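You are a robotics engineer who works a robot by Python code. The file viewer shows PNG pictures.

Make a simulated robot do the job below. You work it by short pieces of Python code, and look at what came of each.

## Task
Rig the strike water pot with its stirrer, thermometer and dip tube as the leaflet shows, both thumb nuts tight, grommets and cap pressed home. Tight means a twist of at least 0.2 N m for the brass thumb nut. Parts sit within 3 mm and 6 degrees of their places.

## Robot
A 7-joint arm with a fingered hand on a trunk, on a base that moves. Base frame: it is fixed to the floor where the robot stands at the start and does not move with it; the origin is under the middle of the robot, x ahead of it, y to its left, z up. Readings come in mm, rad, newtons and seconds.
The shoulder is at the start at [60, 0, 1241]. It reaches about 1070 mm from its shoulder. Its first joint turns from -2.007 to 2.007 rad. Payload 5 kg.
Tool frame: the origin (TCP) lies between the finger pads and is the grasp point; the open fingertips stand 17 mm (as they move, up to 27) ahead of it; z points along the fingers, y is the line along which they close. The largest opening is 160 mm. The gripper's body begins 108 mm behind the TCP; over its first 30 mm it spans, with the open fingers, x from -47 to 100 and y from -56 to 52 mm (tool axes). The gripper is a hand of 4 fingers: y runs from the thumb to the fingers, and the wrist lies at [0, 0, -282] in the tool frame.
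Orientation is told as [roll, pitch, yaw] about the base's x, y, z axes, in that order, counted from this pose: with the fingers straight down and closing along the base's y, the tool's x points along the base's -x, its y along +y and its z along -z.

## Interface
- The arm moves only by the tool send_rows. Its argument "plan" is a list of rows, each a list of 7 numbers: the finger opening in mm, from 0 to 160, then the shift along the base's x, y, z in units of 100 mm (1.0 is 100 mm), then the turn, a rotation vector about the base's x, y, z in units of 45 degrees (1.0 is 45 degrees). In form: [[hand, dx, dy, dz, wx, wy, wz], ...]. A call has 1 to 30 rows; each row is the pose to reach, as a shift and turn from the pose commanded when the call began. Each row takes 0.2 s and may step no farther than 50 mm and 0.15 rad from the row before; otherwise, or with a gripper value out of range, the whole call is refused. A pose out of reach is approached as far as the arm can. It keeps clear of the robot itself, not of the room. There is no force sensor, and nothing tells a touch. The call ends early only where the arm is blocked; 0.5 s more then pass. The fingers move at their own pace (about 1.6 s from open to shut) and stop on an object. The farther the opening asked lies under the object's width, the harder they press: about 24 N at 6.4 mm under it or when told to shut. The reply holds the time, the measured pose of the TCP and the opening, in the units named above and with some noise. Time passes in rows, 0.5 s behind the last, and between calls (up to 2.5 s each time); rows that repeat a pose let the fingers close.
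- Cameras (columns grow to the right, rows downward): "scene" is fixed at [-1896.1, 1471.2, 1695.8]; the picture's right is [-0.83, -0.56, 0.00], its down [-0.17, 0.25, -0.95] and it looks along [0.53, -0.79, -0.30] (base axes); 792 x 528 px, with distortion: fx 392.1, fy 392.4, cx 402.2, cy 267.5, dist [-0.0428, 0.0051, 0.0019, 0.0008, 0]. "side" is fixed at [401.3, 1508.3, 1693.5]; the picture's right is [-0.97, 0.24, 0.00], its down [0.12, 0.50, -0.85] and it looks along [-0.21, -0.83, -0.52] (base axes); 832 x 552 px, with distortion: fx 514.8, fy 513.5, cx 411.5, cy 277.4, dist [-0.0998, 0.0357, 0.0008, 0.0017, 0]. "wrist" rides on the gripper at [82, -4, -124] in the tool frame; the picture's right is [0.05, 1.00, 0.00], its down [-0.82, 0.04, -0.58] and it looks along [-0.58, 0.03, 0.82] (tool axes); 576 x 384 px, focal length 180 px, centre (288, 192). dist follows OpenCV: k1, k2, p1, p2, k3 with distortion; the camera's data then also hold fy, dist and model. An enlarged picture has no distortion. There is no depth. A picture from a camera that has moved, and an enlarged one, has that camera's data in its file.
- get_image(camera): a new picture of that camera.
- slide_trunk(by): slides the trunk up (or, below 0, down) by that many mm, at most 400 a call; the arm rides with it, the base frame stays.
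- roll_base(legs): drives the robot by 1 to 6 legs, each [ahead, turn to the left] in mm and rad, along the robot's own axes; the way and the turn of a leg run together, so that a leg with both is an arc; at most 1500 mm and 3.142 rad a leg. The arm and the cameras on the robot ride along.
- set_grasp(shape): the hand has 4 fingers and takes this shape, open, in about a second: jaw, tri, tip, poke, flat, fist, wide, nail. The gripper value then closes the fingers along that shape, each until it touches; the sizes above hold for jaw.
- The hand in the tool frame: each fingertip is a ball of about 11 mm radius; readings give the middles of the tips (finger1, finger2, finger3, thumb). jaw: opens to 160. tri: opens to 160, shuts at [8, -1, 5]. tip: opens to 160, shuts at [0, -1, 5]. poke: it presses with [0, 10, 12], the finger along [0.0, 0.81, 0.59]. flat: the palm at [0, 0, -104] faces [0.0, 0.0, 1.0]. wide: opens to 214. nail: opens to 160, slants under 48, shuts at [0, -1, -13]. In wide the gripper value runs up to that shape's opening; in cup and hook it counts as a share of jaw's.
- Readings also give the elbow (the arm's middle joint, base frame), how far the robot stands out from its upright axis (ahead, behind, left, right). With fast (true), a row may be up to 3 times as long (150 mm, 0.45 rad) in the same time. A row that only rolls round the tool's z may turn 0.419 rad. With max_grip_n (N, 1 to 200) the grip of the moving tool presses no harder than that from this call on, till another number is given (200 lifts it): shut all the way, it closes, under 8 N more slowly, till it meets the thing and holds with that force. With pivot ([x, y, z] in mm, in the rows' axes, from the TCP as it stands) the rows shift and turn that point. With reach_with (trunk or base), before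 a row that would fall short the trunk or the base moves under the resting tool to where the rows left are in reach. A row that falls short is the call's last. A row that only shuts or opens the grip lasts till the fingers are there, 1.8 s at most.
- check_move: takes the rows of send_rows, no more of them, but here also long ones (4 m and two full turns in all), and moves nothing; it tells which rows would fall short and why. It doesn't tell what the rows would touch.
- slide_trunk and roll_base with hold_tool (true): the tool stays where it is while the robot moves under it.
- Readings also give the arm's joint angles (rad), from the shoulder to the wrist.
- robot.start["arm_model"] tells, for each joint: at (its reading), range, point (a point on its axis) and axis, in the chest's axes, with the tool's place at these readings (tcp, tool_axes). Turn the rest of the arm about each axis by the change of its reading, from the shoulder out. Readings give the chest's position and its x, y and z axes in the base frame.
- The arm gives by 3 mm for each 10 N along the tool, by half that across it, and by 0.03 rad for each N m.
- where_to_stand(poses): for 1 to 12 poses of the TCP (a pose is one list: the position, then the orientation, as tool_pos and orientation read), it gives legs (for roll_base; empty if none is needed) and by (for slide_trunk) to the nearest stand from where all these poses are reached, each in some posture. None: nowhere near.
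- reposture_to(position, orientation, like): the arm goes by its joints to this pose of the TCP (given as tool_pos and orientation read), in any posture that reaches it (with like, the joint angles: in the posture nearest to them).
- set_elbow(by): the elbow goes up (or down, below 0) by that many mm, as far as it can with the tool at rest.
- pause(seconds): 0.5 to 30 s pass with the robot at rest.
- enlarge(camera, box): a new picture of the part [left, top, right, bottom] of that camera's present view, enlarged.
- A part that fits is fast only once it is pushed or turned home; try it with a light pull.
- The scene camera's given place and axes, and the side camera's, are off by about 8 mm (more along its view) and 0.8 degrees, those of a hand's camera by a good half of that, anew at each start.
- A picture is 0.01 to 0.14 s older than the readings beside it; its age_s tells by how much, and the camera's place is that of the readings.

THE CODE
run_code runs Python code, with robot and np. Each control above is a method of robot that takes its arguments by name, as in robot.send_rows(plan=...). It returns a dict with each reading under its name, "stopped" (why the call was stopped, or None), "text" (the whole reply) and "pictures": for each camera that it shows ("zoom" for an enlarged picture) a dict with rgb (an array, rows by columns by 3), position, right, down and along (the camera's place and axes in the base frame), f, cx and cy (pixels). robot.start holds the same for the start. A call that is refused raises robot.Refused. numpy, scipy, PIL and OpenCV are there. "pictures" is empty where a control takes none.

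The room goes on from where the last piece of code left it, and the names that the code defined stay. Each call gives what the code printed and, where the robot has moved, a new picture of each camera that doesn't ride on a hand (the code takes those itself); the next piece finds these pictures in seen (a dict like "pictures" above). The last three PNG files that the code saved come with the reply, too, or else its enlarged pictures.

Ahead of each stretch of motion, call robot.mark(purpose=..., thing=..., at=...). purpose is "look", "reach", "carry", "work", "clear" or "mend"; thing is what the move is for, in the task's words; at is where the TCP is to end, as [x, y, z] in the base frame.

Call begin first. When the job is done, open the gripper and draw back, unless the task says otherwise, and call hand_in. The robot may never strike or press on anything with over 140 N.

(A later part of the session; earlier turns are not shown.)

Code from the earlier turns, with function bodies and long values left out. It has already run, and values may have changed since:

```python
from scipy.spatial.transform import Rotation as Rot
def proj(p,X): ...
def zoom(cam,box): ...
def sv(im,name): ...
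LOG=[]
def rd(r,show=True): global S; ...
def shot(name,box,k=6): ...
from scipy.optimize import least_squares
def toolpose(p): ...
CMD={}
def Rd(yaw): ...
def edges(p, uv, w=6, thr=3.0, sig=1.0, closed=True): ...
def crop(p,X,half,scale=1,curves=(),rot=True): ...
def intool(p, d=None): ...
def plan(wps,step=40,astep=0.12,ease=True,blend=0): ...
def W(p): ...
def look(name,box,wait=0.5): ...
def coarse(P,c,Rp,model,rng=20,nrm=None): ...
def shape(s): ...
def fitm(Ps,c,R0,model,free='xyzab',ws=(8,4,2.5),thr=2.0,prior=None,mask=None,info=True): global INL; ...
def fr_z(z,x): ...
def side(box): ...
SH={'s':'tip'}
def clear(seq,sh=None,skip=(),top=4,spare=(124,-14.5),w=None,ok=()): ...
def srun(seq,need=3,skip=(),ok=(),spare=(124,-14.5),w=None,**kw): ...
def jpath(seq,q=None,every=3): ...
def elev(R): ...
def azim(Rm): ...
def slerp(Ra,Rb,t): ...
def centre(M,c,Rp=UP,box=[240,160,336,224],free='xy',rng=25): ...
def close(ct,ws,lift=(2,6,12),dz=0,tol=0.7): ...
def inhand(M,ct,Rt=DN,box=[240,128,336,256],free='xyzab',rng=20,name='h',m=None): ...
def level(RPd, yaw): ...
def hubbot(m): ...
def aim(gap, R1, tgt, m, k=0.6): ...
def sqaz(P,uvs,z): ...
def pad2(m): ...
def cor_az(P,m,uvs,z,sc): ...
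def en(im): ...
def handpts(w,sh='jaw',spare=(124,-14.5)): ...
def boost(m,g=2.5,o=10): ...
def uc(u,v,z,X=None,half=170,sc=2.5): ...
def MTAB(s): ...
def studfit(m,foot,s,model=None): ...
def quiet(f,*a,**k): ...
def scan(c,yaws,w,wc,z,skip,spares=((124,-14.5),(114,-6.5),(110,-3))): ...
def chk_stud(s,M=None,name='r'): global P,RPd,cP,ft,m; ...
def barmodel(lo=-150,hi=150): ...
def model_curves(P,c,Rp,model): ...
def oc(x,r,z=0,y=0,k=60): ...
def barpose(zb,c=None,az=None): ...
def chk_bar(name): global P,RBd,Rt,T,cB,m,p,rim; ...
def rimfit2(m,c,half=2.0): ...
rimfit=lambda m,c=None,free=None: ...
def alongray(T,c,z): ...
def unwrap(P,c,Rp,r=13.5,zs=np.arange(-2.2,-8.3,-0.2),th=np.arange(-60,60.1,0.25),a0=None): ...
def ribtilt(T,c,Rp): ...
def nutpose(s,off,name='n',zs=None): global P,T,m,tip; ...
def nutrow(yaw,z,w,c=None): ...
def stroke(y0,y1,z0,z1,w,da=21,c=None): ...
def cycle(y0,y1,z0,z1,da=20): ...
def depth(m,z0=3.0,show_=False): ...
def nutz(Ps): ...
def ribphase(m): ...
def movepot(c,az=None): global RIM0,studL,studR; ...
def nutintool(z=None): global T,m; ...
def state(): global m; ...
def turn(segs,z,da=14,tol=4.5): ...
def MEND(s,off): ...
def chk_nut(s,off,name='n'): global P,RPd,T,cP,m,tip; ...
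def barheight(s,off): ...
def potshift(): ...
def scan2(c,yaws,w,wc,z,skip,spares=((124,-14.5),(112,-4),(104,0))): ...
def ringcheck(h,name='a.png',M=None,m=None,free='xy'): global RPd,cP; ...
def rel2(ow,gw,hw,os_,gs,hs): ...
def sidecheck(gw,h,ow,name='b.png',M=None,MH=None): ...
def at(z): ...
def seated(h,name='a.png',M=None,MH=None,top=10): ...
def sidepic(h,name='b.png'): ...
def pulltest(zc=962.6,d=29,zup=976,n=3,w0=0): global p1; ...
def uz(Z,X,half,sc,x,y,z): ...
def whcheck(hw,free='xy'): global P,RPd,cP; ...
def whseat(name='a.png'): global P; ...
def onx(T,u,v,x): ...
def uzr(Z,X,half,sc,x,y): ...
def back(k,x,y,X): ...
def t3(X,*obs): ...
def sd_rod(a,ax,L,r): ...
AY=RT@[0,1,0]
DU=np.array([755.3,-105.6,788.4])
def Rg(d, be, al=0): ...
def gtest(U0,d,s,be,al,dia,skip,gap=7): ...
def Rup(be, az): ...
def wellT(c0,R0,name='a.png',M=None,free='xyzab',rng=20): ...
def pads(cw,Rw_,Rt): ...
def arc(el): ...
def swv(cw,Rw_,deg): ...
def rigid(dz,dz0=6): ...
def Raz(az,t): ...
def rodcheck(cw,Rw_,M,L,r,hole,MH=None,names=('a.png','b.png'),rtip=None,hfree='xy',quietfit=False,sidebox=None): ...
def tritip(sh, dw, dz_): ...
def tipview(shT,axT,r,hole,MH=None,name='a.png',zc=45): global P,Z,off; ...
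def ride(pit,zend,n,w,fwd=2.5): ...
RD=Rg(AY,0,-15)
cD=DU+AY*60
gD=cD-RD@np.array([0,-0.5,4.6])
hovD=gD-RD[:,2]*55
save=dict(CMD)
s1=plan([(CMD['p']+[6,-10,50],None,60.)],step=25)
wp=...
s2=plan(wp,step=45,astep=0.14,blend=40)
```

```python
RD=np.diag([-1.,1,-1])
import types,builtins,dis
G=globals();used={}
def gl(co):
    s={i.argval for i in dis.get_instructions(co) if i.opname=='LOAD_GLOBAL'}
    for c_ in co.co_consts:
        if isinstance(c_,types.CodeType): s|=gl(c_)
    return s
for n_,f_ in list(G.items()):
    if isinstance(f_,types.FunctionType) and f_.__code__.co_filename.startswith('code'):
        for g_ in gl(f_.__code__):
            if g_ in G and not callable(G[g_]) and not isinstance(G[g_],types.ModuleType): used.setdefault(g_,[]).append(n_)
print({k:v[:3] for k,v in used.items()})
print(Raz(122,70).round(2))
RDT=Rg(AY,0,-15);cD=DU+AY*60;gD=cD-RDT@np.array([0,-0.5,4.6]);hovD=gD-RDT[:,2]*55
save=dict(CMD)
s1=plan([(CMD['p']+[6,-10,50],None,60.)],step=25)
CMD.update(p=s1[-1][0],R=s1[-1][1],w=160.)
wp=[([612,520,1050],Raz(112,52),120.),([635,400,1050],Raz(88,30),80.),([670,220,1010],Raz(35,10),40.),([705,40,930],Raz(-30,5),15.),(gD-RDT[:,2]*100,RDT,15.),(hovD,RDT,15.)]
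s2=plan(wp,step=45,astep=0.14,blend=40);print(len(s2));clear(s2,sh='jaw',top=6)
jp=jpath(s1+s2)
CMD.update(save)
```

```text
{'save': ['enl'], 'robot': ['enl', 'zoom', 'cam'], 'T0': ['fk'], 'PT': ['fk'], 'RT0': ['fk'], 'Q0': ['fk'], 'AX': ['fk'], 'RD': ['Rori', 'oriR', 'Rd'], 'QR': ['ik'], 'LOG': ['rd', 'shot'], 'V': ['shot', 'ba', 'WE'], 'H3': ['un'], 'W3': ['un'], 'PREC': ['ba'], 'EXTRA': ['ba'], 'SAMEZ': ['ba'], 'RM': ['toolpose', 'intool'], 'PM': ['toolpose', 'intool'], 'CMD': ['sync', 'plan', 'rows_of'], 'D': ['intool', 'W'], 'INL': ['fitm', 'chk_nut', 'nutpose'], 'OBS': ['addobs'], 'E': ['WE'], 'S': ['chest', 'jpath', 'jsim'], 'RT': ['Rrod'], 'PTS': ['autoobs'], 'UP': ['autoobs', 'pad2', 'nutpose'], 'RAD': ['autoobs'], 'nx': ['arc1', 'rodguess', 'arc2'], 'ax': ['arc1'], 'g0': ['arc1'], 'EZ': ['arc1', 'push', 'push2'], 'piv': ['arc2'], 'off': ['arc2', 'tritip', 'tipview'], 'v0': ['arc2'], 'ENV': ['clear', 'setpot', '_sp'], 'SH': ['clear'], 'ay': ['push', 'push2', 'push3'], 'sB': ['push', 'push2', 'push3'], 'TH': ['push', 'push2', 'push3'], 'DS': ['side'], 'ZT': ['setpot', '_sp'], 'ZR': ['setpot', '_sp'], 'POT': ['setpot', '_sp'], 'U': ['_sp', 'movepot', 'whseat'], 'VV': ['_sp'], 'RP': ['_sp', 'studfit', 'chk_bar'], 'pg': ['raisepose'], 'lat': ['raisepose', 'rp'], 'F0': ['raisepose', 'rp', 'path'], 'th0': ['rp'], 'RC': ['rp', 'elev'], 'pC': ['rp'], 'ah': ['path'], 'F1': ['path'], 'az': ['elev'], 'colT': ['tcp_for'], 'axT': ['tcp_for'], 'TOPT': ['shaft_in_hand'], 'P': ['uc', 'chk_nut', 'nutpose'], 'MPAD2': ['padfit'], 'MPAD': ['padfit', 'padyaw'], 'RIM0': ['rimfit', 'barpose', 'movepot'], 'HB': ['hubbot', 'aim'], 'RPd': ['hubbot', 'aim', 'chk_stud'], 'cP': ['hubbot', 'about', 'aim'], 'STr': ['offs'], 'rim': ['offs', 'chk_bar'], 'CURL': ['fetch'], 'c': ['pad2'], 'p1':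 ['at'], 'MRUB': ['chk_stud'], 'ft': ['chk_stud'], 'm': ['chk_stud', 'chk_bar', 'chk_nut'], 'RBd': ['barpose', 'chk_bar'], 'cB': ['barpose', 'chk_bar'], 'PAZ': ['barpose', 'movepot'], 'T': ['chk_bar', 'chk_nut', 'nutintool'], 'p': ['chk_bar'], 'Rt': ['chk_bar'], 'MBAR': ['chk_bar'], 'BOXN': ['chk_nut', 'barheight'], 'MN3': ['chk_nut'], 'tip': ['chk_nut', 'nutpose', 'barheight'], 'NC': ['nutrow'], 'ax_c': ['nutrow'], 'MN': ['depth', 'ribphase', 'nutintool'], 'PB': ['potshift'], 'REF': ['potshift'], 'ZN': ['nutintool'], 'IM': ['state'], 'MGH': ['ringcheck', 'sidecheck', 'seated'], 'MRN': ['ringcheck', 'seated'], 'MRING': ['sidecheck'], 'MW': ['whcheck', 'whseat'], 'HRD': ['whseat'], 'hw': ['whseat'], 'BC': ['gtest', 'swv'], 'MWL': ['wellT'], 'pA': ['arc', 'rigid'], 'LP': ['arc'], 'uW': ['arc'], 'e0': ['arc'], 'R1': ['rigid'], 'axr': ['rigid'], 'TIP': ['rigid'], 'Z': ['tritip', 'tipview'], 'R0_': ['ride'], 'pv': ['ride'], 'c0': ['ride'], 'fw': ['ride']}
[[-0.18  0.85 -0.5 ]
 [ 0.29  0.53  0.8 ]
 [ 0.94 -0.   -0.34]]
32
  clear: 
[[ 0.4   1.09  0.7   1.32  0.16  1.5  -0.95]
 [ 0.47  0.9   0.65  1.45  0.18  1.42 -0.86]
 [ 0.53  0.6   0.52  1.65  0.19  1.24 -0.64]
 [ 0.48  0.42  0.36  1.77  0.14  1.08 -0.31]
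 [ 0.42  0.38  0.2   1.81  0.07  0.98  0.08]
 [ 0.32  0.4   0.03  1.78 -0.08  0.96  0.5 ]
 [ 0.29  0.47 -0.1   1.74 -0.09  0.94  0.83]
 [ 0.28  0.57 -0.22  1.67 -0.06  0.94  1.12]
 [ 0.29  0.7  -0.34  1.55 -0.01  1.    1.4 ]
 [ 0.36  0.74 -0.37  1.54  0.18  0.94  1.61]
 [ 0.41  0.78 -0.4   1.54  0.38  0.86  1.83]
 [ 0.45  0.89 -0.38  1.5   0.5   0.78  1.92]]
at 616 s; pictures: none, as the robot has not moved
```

```python
print('enl' in gl(shot.__code__),'enl' in gl(zoom.__code__))
robot.mark(purpose='clear',thing='thermowell',at=s1[-1][0].round(1).tolist())
srun(s1,need=5,show=False)
shape('jaw');SH['s']='jaw';print(CMD['w'])
robot.mark(purpose='reach',thing='dip tube',at=gD.round(1).tolist())
s2=plan(wp,step=45,astep=0.14,blend=40)
srun(s2,need=8)
print(S['fingertips'])
m=look('dA',[240,64,336,384],0);P=W(m)
RDW=fr_z(-AY,[0,0,1])
MDP=[('c',10,11,'near'),('c',0,11,'near'),('s',0,10,11),('s',-170,-20,4.75)]
sv(crop(boost(P,1.3),DU+AY*40,330,3,model_curves(P,DU,RDW,MDP)),'a.png')
```

```text
False False
  clear: f3-pot 17.0@0, th-shaft 17.5@0, box-bar 19.6@0, th-well 19.7@0
t 618.4 pos [592.7, 610.8, 1017.4] ori [0.009, 1.219, -1.004] w 159.8 q [0.412, 1.073, 0.7, 1.323, 0.164, 1.513, -0.949]  
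[[30.5, 90.9, 6.1], [0.0, 88.7, 6.7], [-30.1, 87.2, 10.4], [0.1, -90.9, 4.7]]
160
  clear: 
t 625.8 pos [730.4, -49.1, 846.1] ori [-0.258, 0.001, 1.67] w 14.8 q [0.454, 0.885, -0.377, 1.506, 0.494, 0.775, 1.922]  
 cam-tool [732.23 -46.9  846.6 ] err [-1.18  0.62  0.76] rot err mrad [-0.12  1.96 -2.19]
[[30.5, 18.1, 5.5], [0.2, 18.3, 5.7], [-29.8, 18.5, 6.5], [0.8, -20.3, 4.1]]
at 626 s; pictures: scene, side, a.png
```

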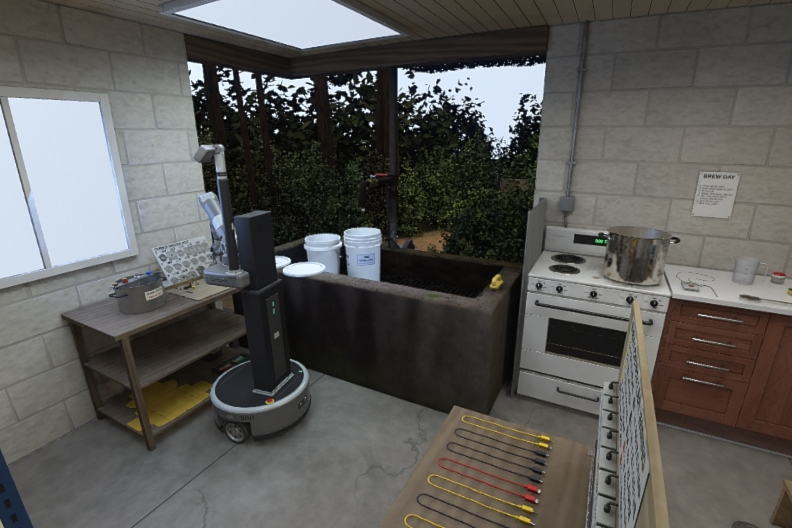

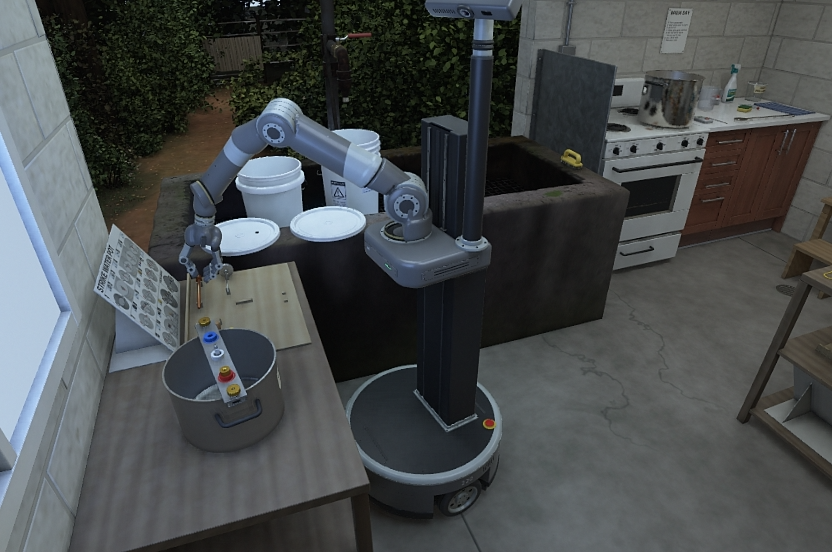

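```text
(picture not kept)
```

```python
def MD(rc=10.9,rt=4.75): return [('c',10,rc,'near'),('c',0,rc,'near'),('s',0,10,rc),('s',-170,-3,rt)]
for rc,rt in((11,5),(10.9,4.75),(10.75,4.75)):
    c_,R_=fitm(P,coarse(P,DU+[1.2,3,0],RDW,MD(rc,rt),20),RDW,MD(rc,rt),free='xyzab',ws=(5,3,2),prior=[3,3,3,.5,.5,.5])
c_,R_=fitm(P,coarse(P,DU+[1.2,3,0],RDW,MD(),20),RDW,MD(),free='xy',ws=(5,3,2))
mA=m
sv(crop(boost(P,1.3),DU+AY*5,300,2,model_curves(P,c_,R_,MD())),'a.png')
sv(crop(boost(P,1.3),DU+AY*140,300,2,model_curves(P,c_,R_,MD()+[('c',-177.5,4.75,'all')])),'b.png')
```

```text
  fit [ 756.66 -102.99  788.  ] axis [0.101, -0.995, -0.014]   inl 0.58 rms 0.31
  fit [ 756.63 -102.99  788.57] axis [0.101, -0.995, -0.018]   inl 0.65 rms 0.37
  fit [ 756.31 -103.16  790.03] axis [0.101, -0.995, -0.016]   inl 0.62 rms 0.29
  fit [ 757.8  -102.47  784.54] axis [0.101, -0.995, 0.0]   inl 0.25 rms 0.39
at 626 s; pictures: a.png, b.png
```

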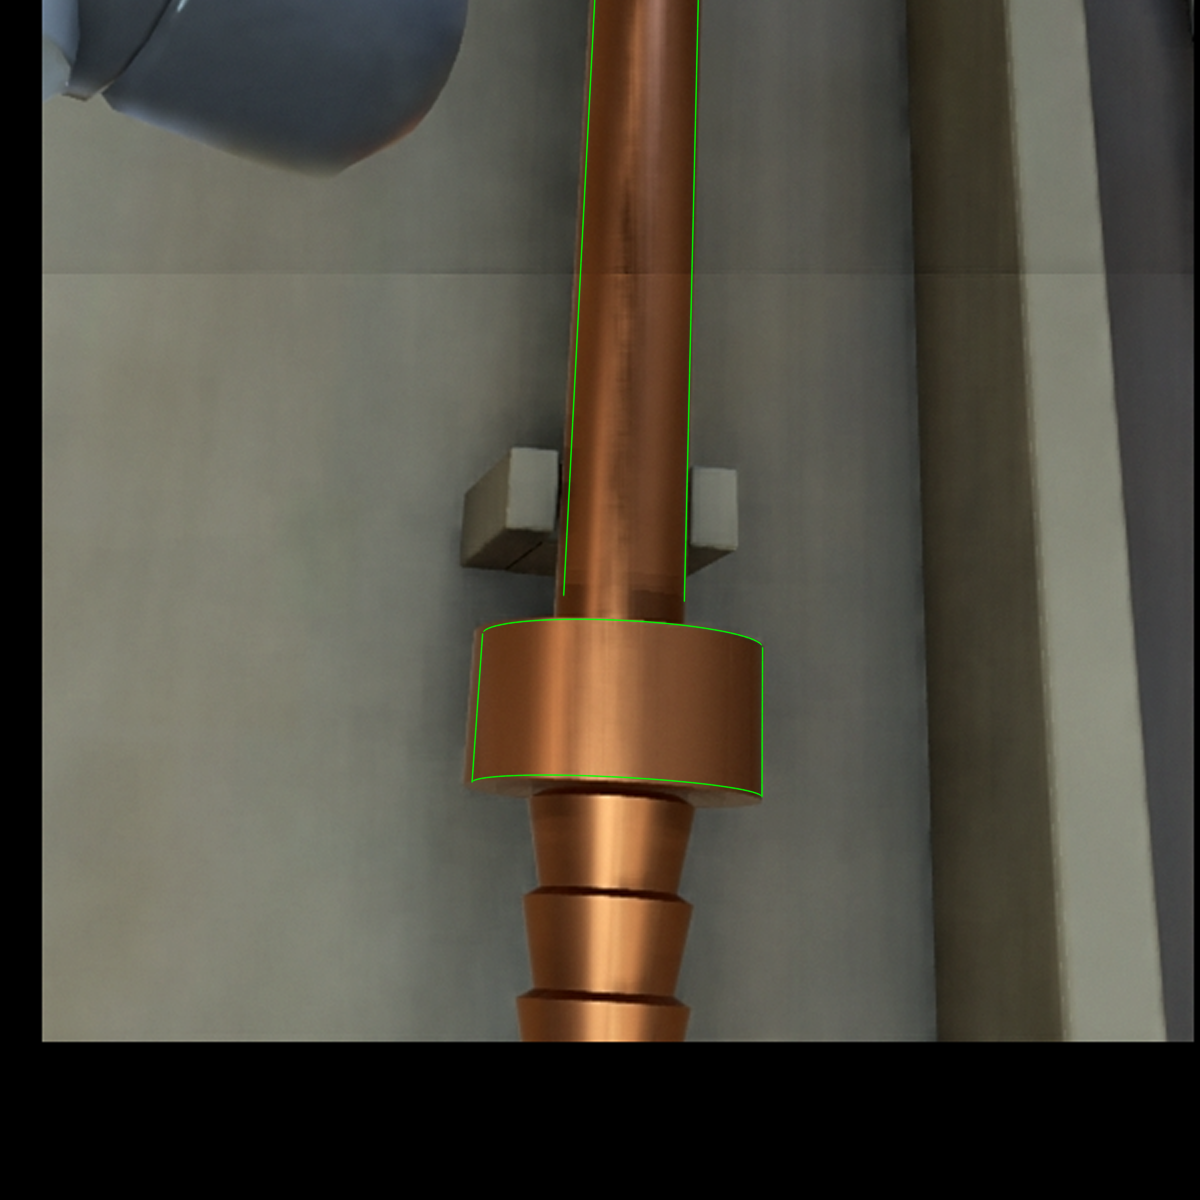

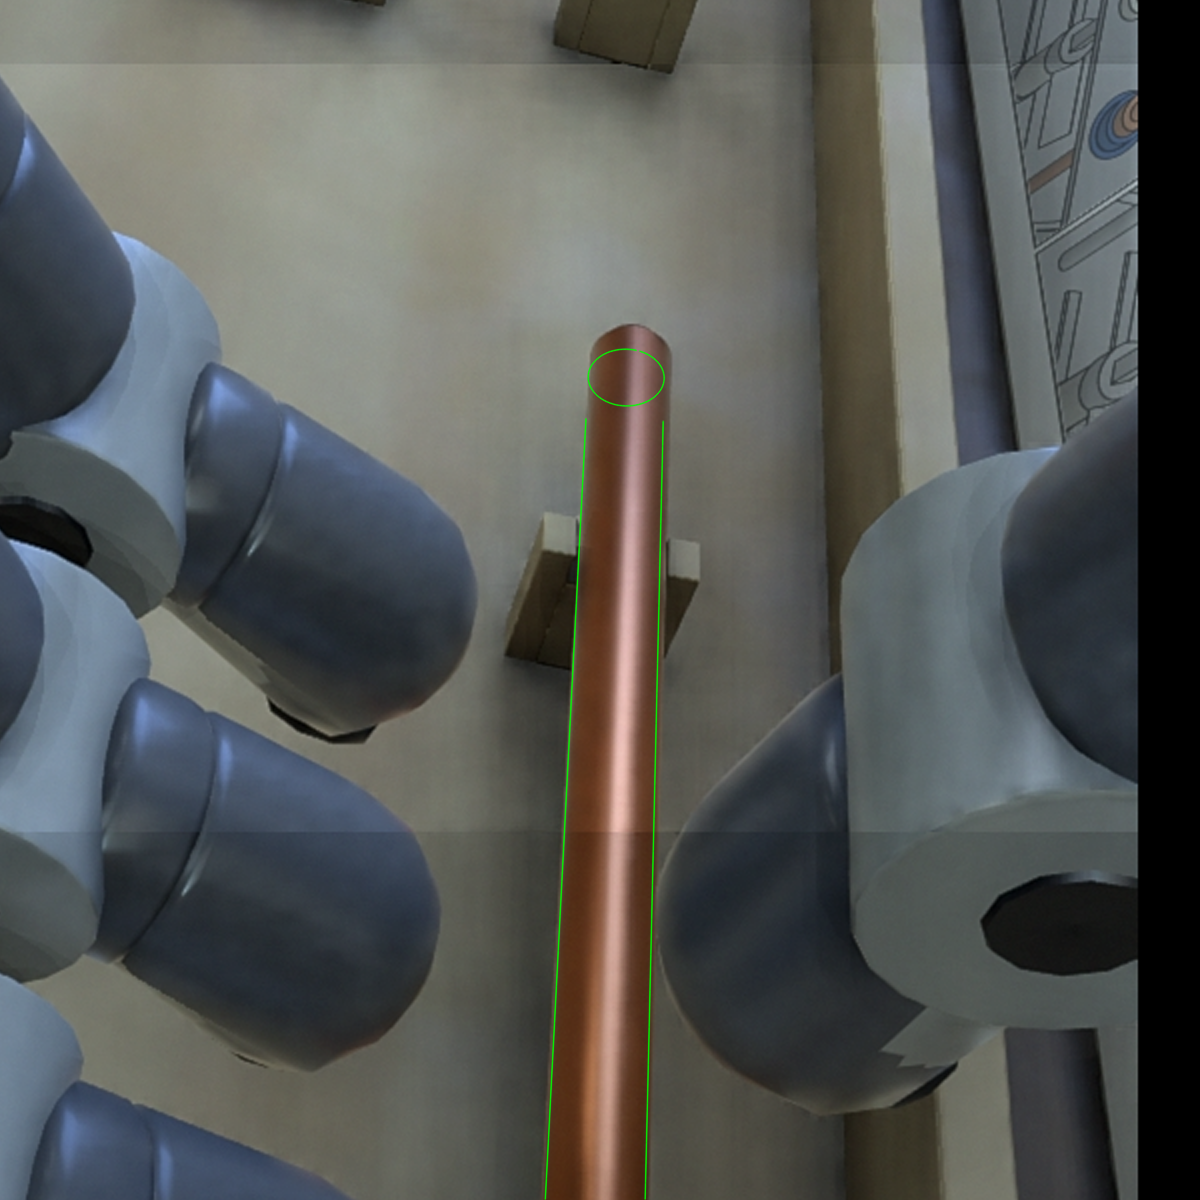

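```python
DU2=np.array([756.6,-103.0,788.5]);cD=DU2+AY*60;gD=cD-RDT@np.array([0,-0.7,4.6]);errD=np.array([-1.18,0.62,0.76])
srun(plan([(gD-errD-RDT[:,2]*20,None,15.)],step=16),need=3)
m=look('dB',[240,64,336,384],0);P=W(m);mB=m;p,Rt=toolpose(m)
for rc,rt in((11,5),(10.9,4.75)):
    c_,R_=fitm(P,DU2,RDW,MD(rc,rt),free='xyzab',ws=(8,5,3,2),prior=[3,3,3,.5,.5,.5]);print('   tool',(Rt.T@(c_-60*R_[:,2]-p)).round(2),(Rt.T@R_[:,2]).round(4).tolist())
    c2,R2=fitm([W(mA),P],DU2,RDW,MD(rc,rt),free='xyzab',ws=(8,5,3,2),prior=[3,3,3,.5,.5,.5]);print('   both',(Rt.T@(c2-60*R2[:,2]-p)).round(2),(Rt.T@R2[:,2]).round(4).tolist())
sv(crop(boost(P,1.3),DU+AY*50,400,1,model_curves(P,c_,R_,MD()+[('c',-177.5,4.75,'all')])),'a.png')
Z=side([0,0,832,552]);u,v=proj(Z,cD);Z=side([u-60,v-45,u+60,v+35]);sv(boost(Z,1.3)['rgb'],'b.png')
```

```text
clear: f1-dip 8.0@3, f2-dip 8.0@3, f3-dip 8.0@3, th-dip 12.3@3
t 627.0 pos [742.9, -44.5, 811.6] ori [-0.258, 0.001, 1.672] w 14.8 q [0.459, 0.962, -0.358, 1.457, 0.529, 0.74, 1.927]  
 cam-tool [742.58 -44.2  809.4 ] err [-2.13  0.44 -1.92] rot err mrad [-2.64  6.33 -1.99]
  fit [ 755.29 -102.15  784.79] axis [0.101, -0.995, -0.018]   inl 0.30 rms 0.40
   tool [-1.12 -0.62 24.48] [0.9998, 0.0031, 0.0197]
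  fit [ 756.55 -103.02  788.36] axis [0.101, -0.995, -0.015]   inl 0.31 rms 0.28
   both [-0.11 -2.61 21.49] [0.9999, 0.0024, 0.0171]
  fit [ 755.01 -104.46  789.42] axis [0.101, -0.995, -0.008]   inl 0.23 rms 0.38
   tool [ 1.16 -1.14 20.46] [0.9999, 0.0006, 0.0101]
  fit [ 756.61 -103.01  788.69] axis [0.101, -0.995, -0.017]   inl 0.34 rms 0.37
   both [-0.12 -2.79 21.05] [0.9998, 0.003, 0.0194]
at 627 s; pictures: scene, side, a.png, b.png
```

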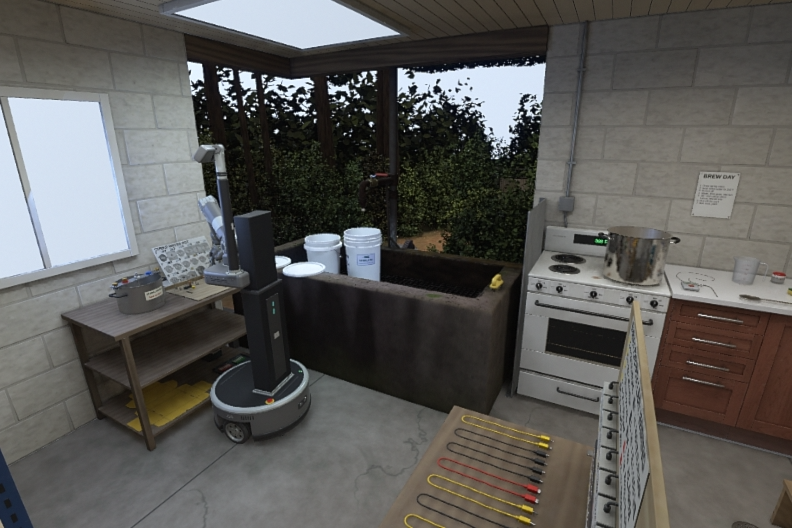

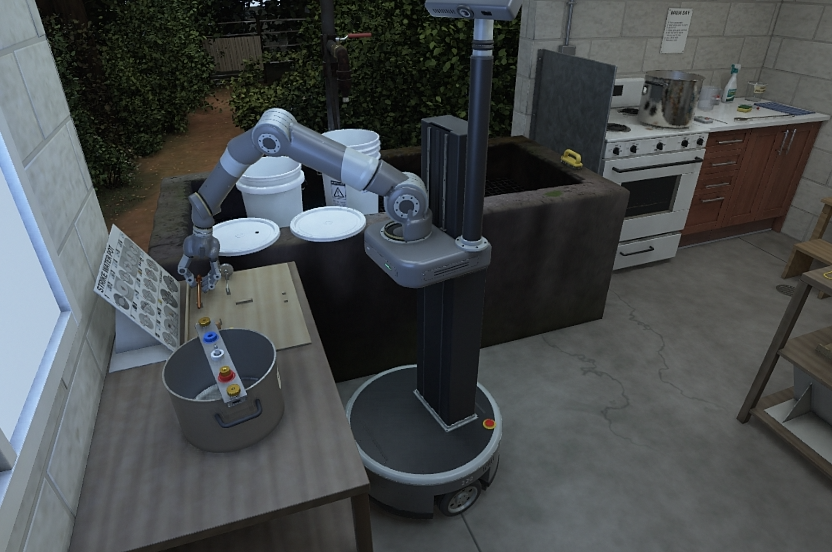

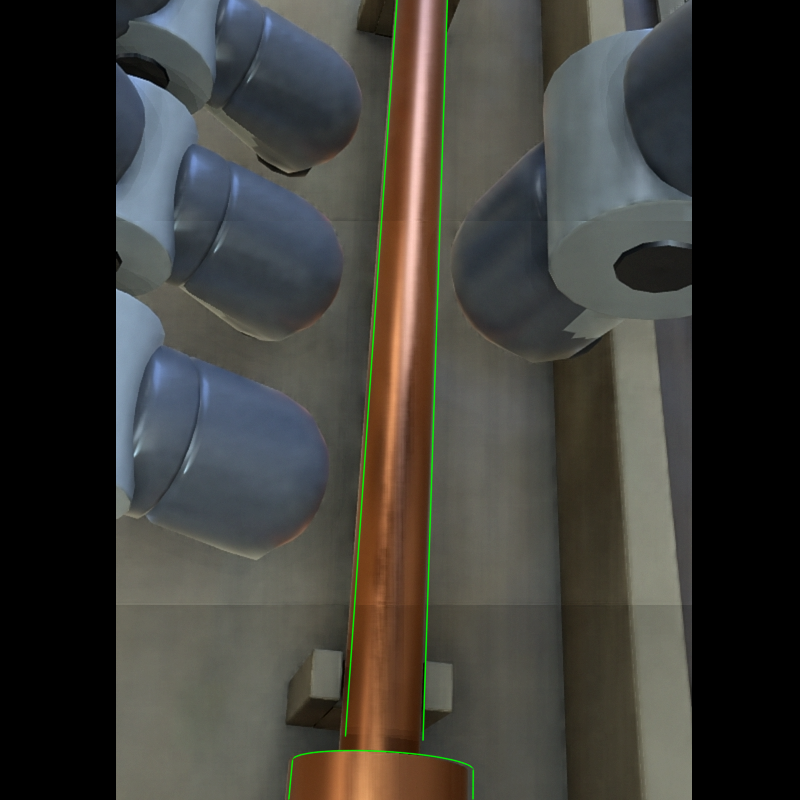

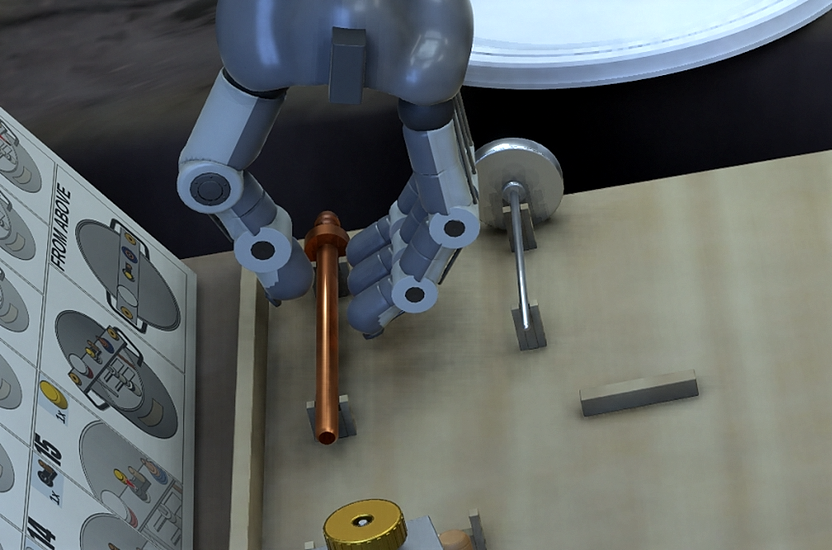

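```python
T=intool(mB);RDt=fr_z([1,0,0],[0,0,-1])
for nm_,mm in(('A',mA),('B',mB)):
    T_=intool(mm);z0=24 if nm_=='B' else 59
    M_=MD(11,5)
    c_,R_=fitm(T_,[59,-1,z0],RDt,M_,free='xyzc',ws=(8,5,3,2),prior=[3,3,3,.5,.5,.5],thr=1.0)
    if nm_=='B': cB_,RB_=c_,R_
    else: cA_,RA_=c_,R_
ims=[]
for T_,c_,R_ in((intool(mA),cA_,RA_),(T,cB_,RB_)):
    cur=model_curves(T_,c_,R_,MD(11,5)+[('c',-177.5,5,'all')])
    ims.append(np.hstack([crop(boost(T_,1.5),c_-177.5*R_[:,2],80,4,cur),crop(boost(T_,1.5),c_,160,2,cur)]))
sv(np.vstack(ims),'a.png')
ft=np.mean([r['fingertips'] for r in LOG[-2:]],0);print(ft)
p,Rt=toolpose(mB);u,v=proj(side([0,0,832,552]),p);Z=side([u-69,v-46,u+70,v+46])
cW=p+Rt@cB_;RW=Rt@RB_
th_=np.linspace(0,2*np.pi,60)
def ball(Z,c,r):
    d=c-Z['position'];B=fr_z(d,[0,0,1]);return c+r*(np.cos(th_)[:,None]*B[:,0]+np.sin(th_)[:,None]*B[:,1])
MS_=[('c',-177.5,5,'all'),('c',0,11,'all'),('s',-170,-5,5)]
c2,_=fitm(Z,coarse(Z,cW,RW,MS_,12),RW,MS_,free='xz',ws=(4,2));of_=c2-cW;print(of_)
sv(crop(boost(Z,1.6),p+of_+[0,10,-15],120,5,model_curves(Z,c2,RW,MS_)+[ball(Z,p+of_+Rt@f_,r_) for f_,r_ in zip(ft,(11,11,11,12.5))],rot=False),'b.png')
```

```text
fit [58.67 -1.29 57.95] axis [1.0, -0.006, 0.0] xaxis [0.0, 0.0, -1.0] inl 0.24 rms 0.36
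  fit [59.15 -0.39 23.94] axis [1.0, 0.003, 0.0] xaxis [0.0, 0.0, -1.0] inl 0.39 rms 0.29
[[ 30.5  18.1   5.5]
 [  0.2  18.3   5.7]
 [-29.8  18.5   6.5]
 [  0.8 -20.3   4.1]]
  fit [ 753.27 -102.6   793.09] axis [0.096, -0.995, 0.001]   inl 0.39 rms 0.28
[-1.56 -0.13  6.63]
at 627 s; pictures: a.png, b.png
```

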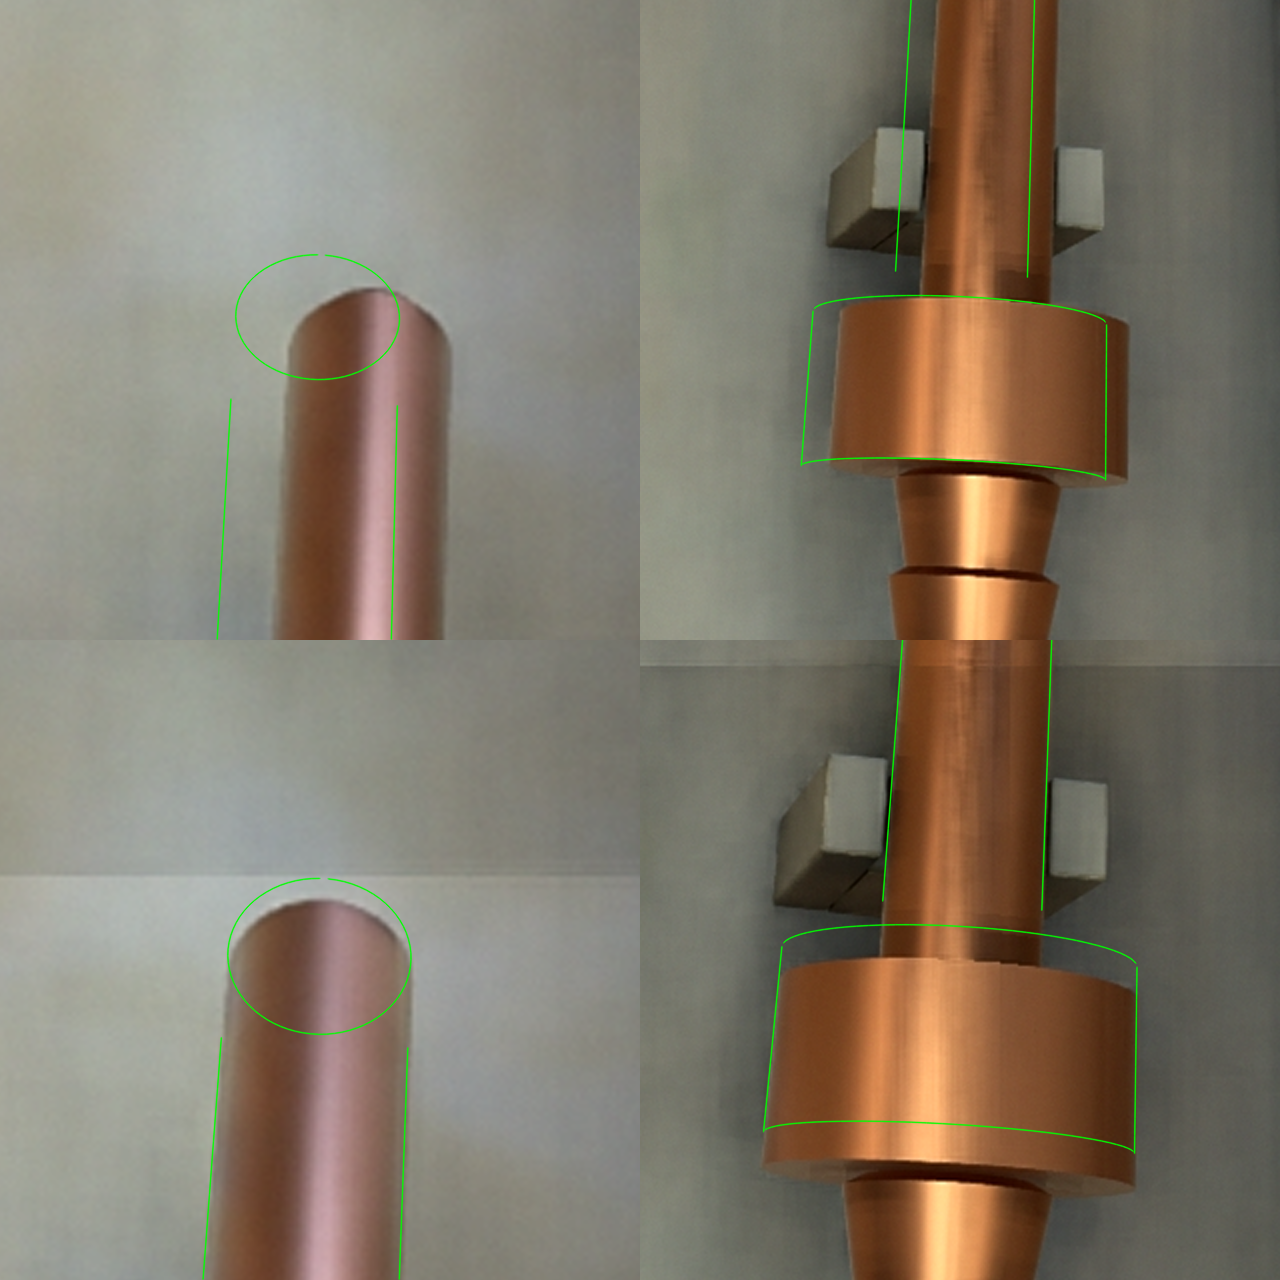

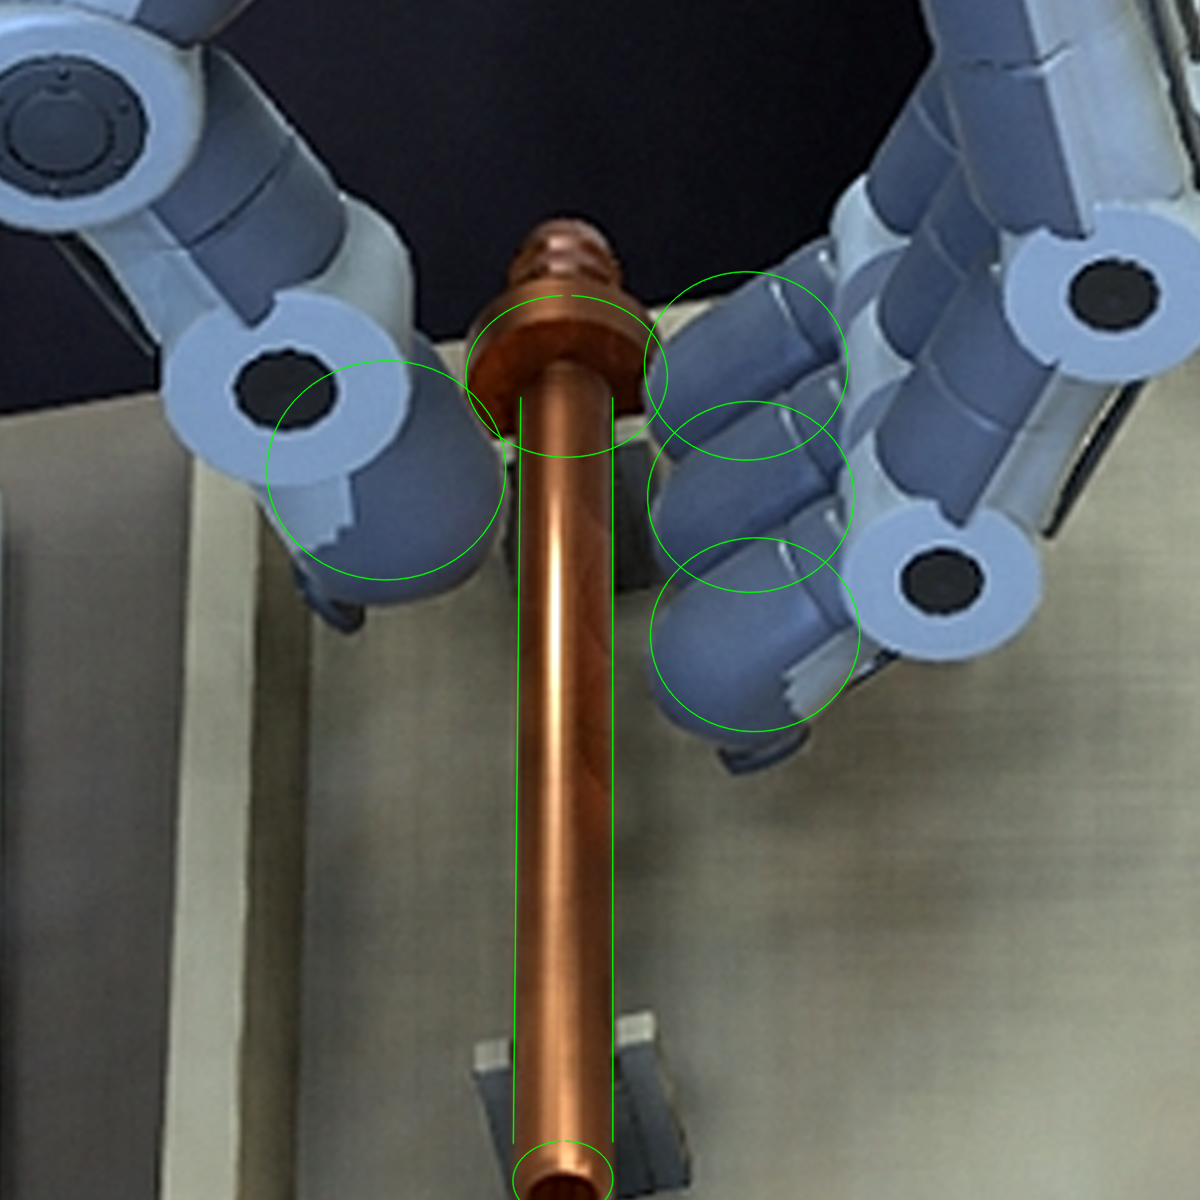

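```python
def arcfit(P,c,r,a0,a1,free,ws=(6,3,2),up=None):
    # silhouette arc of a ball; angle 0 = picture right, 90 = picture down
    x=np.r_[c,r].astype(float);idx=['xyzr'.index(k) for k in free];t=np.radians(np.linspace(a0,a1,50))
    def cv(y):
        d=y[:3]-P['position'];d/=np.linalg.norm(d);e1=np.array(P['right'])-d*(d@P['right']);e1/=np.linalg.norm(e1);e2=np.cross(d,e1)
        return y[:3]+y[3]*(np.cos(t)[:,None]*e1+np.sin(t)[:,None]*e2)
    for w in ws:
        e,nn,ok=edges(P,proj(P,cv(x)),w,1.0,closed=False)
        def res(v): y=x.copy();y[idx]=v;return ((proj(P,cv(y))-e)*nn).sum(1)[ok]
        s=least_squares(res,x[idx],loss='cauchy',f_scale=0.7);x[idx]=s.x
    print('  ball',x.round(2),'inl',(np.abs(s.fun)<1).sum(),'/50');return x,cv(x)
T=intool(mB)
cB_,RB_=fitm(T,[60.85,-.4,24],RDt,MD(11,4.9),free='xyzc',ws=(3,2),prior=[3,3,3,.5,.5,.5],thr=1.0)
cur=[];bs=[]
for c_,r_,a0,a1 in(([30,18.2,5.7],11,-70,60),([0,18.2,5.7],11,-70,60),([-30,18.2,5.7],11,-70,60),([0,-20.3,4.1],12.5,120,250)):
    x_,C=arcfit(T,c_,r_,a0,a1,'yzr',ws=(10,6,3,2));cur.append(C);bs.append(x_)
sv(crop(boost(T,1.8),[5,0,8],300,2,cur),'a.png')
cW=p+Rt@cB_;RW=Rt@RB_
c2,_=fitm(Z,cW+[-1.6,0,7.7],RW,[('c',0,11,'all'),('c',10,11,'all'),('c',0,4.9,'all')],free='xz',ws=(3,2),thr=1.0);of_=c2-cW;print(of_)
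c3,_=fitm(Z,cW+of_,RW,[('c',-177.4,4.9,'all'),('c',-177.4,3.6,'all')],free='xz',ws=(4,2),thr=1.0);print(c3-cW)
cur=model_curves(Z,c2,RW,[('c',0,11,'all'),('c',10,11,'all'),('c',-177.4,4.9,'all')])
for i,a0,a1 in((2,110,220),(3,-20,80)):
    c_=p+of_+Rt@bs[i][:3];x_,C=arcfit(Z,c_,bs[i][3],a0,a1,'xz',ws=(4,2));print(i,x_[:3]-c_);cur.append(C)
sv(crop(boost(Z,1.6),p+of_+[0,20,-15],130,4,cur,rot=False),'b.png')
```

```text
fit [61.03 -0.42 23.24] axis [1.0, 0.002, 0.0] xaxis [0.0, 0.0, -1.0] inl 0.69 rms 0.30
  ball [30.   20.68  7.09  9.26] inl 13 /50
  ball [ 0.   20.69  5.06  8.83] inl 14 /50
  ball [-30.    12.91   0.97  15.04] inl 9 /50
  ball [  0.   -20.14   4.35  12.51] inl 11 /50
  fit [ 753.44 -104.35  795.13] axis [0.097, -0.995, 0.001]   inl 0.28 rms 0.40
[-1.44  0.    7.99]
  fit [ 753.03 -104.35  795.6 ] axis [0.097, -0.995, 0.001]   inl 0.15 rms 0.32
[-1.85  0.    8.45]
  ball [725.68 -15.57 812.87  15.04] inl 11 /50
2 [-0.3   0.   -0.26]
  ball [760.69 -42.16 817.34  12.51] inl 25 /50
3 [-0.94  0.   -0.92]
at 627 s; pictures: a.png, b.png
```

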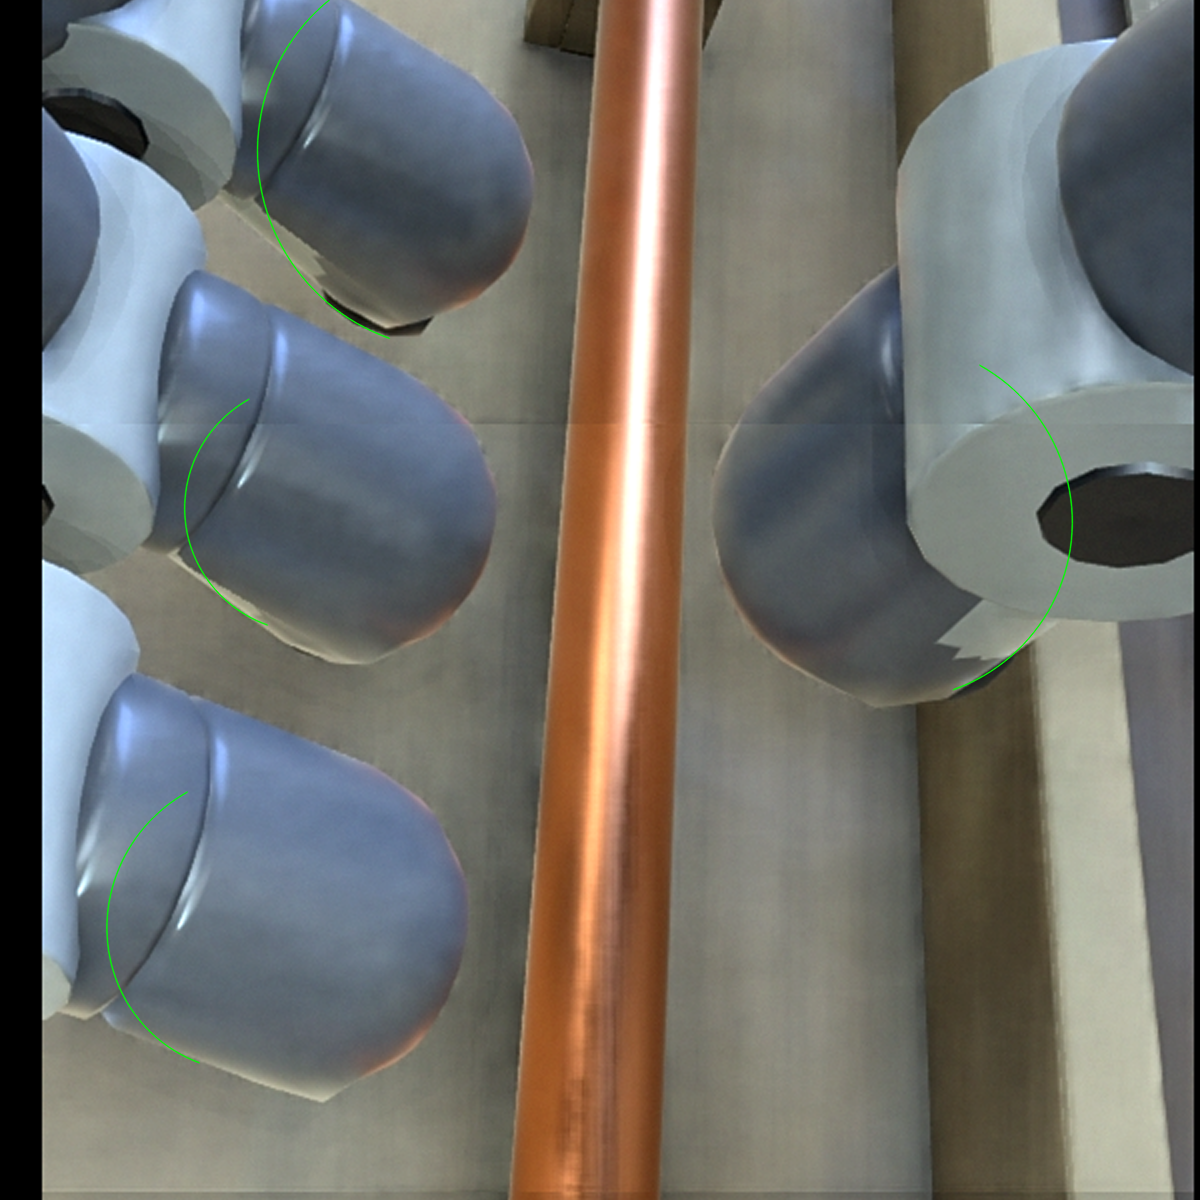

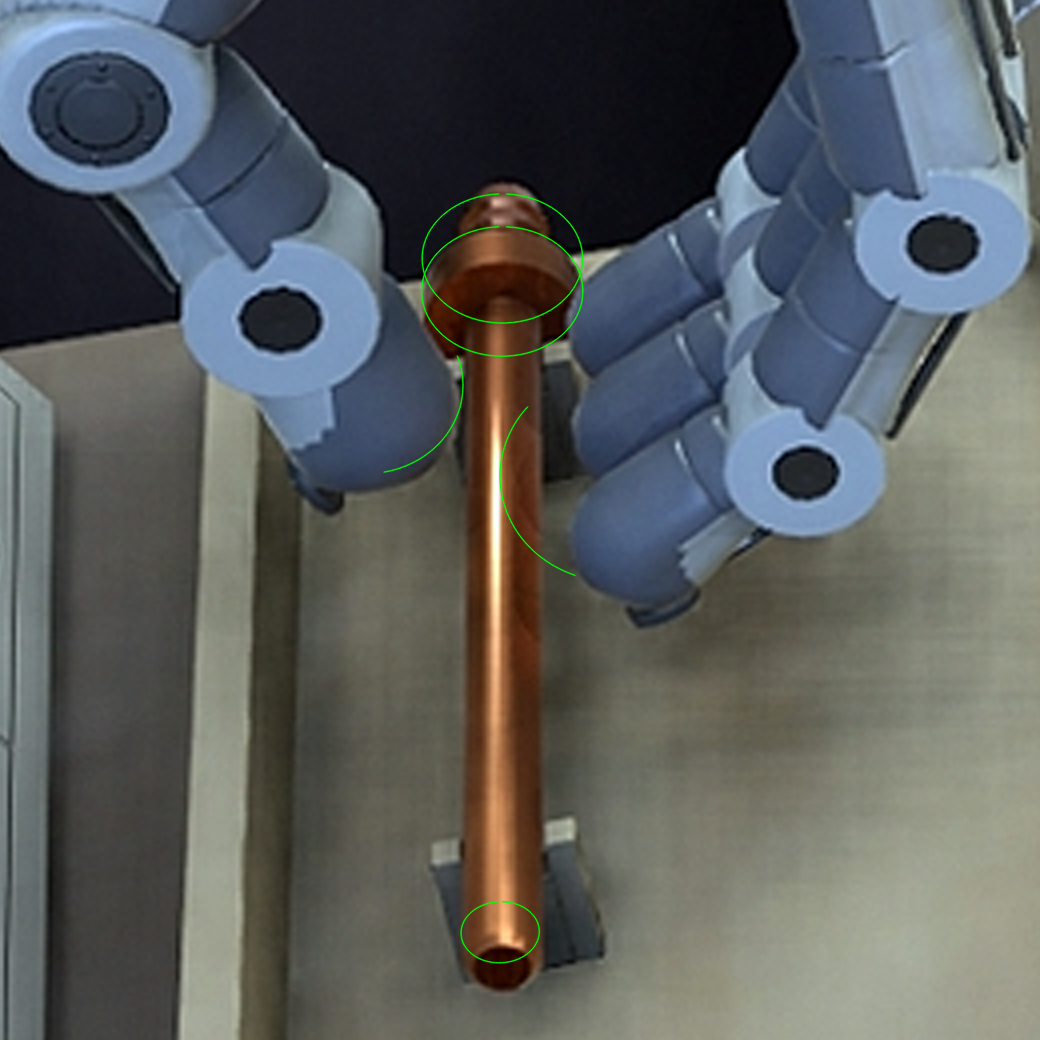

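```python
cur=[];bs=[]
for c_,r_,a0,a1 in(([30,18.2,5.7],11,125,240),([0,18.2,5.7],11,125,240),([-30,18.2,5.7],11,125,240),([0,-20.3,4.1],12.5,-70,40)):
    x_,C=arcfit(T,c_,r_,a0,a1,'yzr',ws=(14,8,3,2));cur.append(C);bs.append(x_)
sv(crop(boost(T,1.8),[5,0,8],300,1.5,cur),'a.png')
MC_=[('c',0,11,'all'),('c',10,11,'near'),('s',-170,-5,4.9)]
cur=[]
of_=np.array([-1.5,0,2.0])
c2,_=fitm(Z,cW+of_,RW,MC_,free='xz',ws=(3,2),thr=1.0);of_=c2-cW;print(of_)
cur=model_curves(Z,c2,RW,[('c',0,11,'all'),('c',10,11,'all'),('c',-177.4,4.9,'all')])
for i,a0,a1 in((2,110,220),(3,-20,80)):
    c_=p+of_+Rt@bs[i][:3];x_,C=arcfit(Z,c_,bs[i][3],a0,a1,'xz',ws=(5,3,2));print(i,x_[:3]-c_);cur.append(C)
sv(crop(boost(Z,1.6),p+of_+[0,20,-15],130,5,cur,rot=False),'b.png')
```

```text
ball [30.   17.47  6.33 10.35] inl 36 /50
  ball [ 0.   17.65  5.36 10.  ] inl 29 /50
  ball [-30.    17.     4.9   10.13] inl 30 /50
  ball [  0.   -20.02   3.92  12.19] inl 36 /50
  fit [ 754.42 -104.35  789.02] axis [0.097, -0.995, 0.001]   inl 0.43 rms 0.32
[-0.46  0.    1.88]
  ball [723.64 -15.87 802.41  10.13] inl 35 /50
2 [-0.37  0.    0.22]
  ball [761.38 -42.18 814.07  12.19] inl 37 /50
3 [-1.01  0.    1.53]
at 627 s; pictures: a.png, b.png
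```

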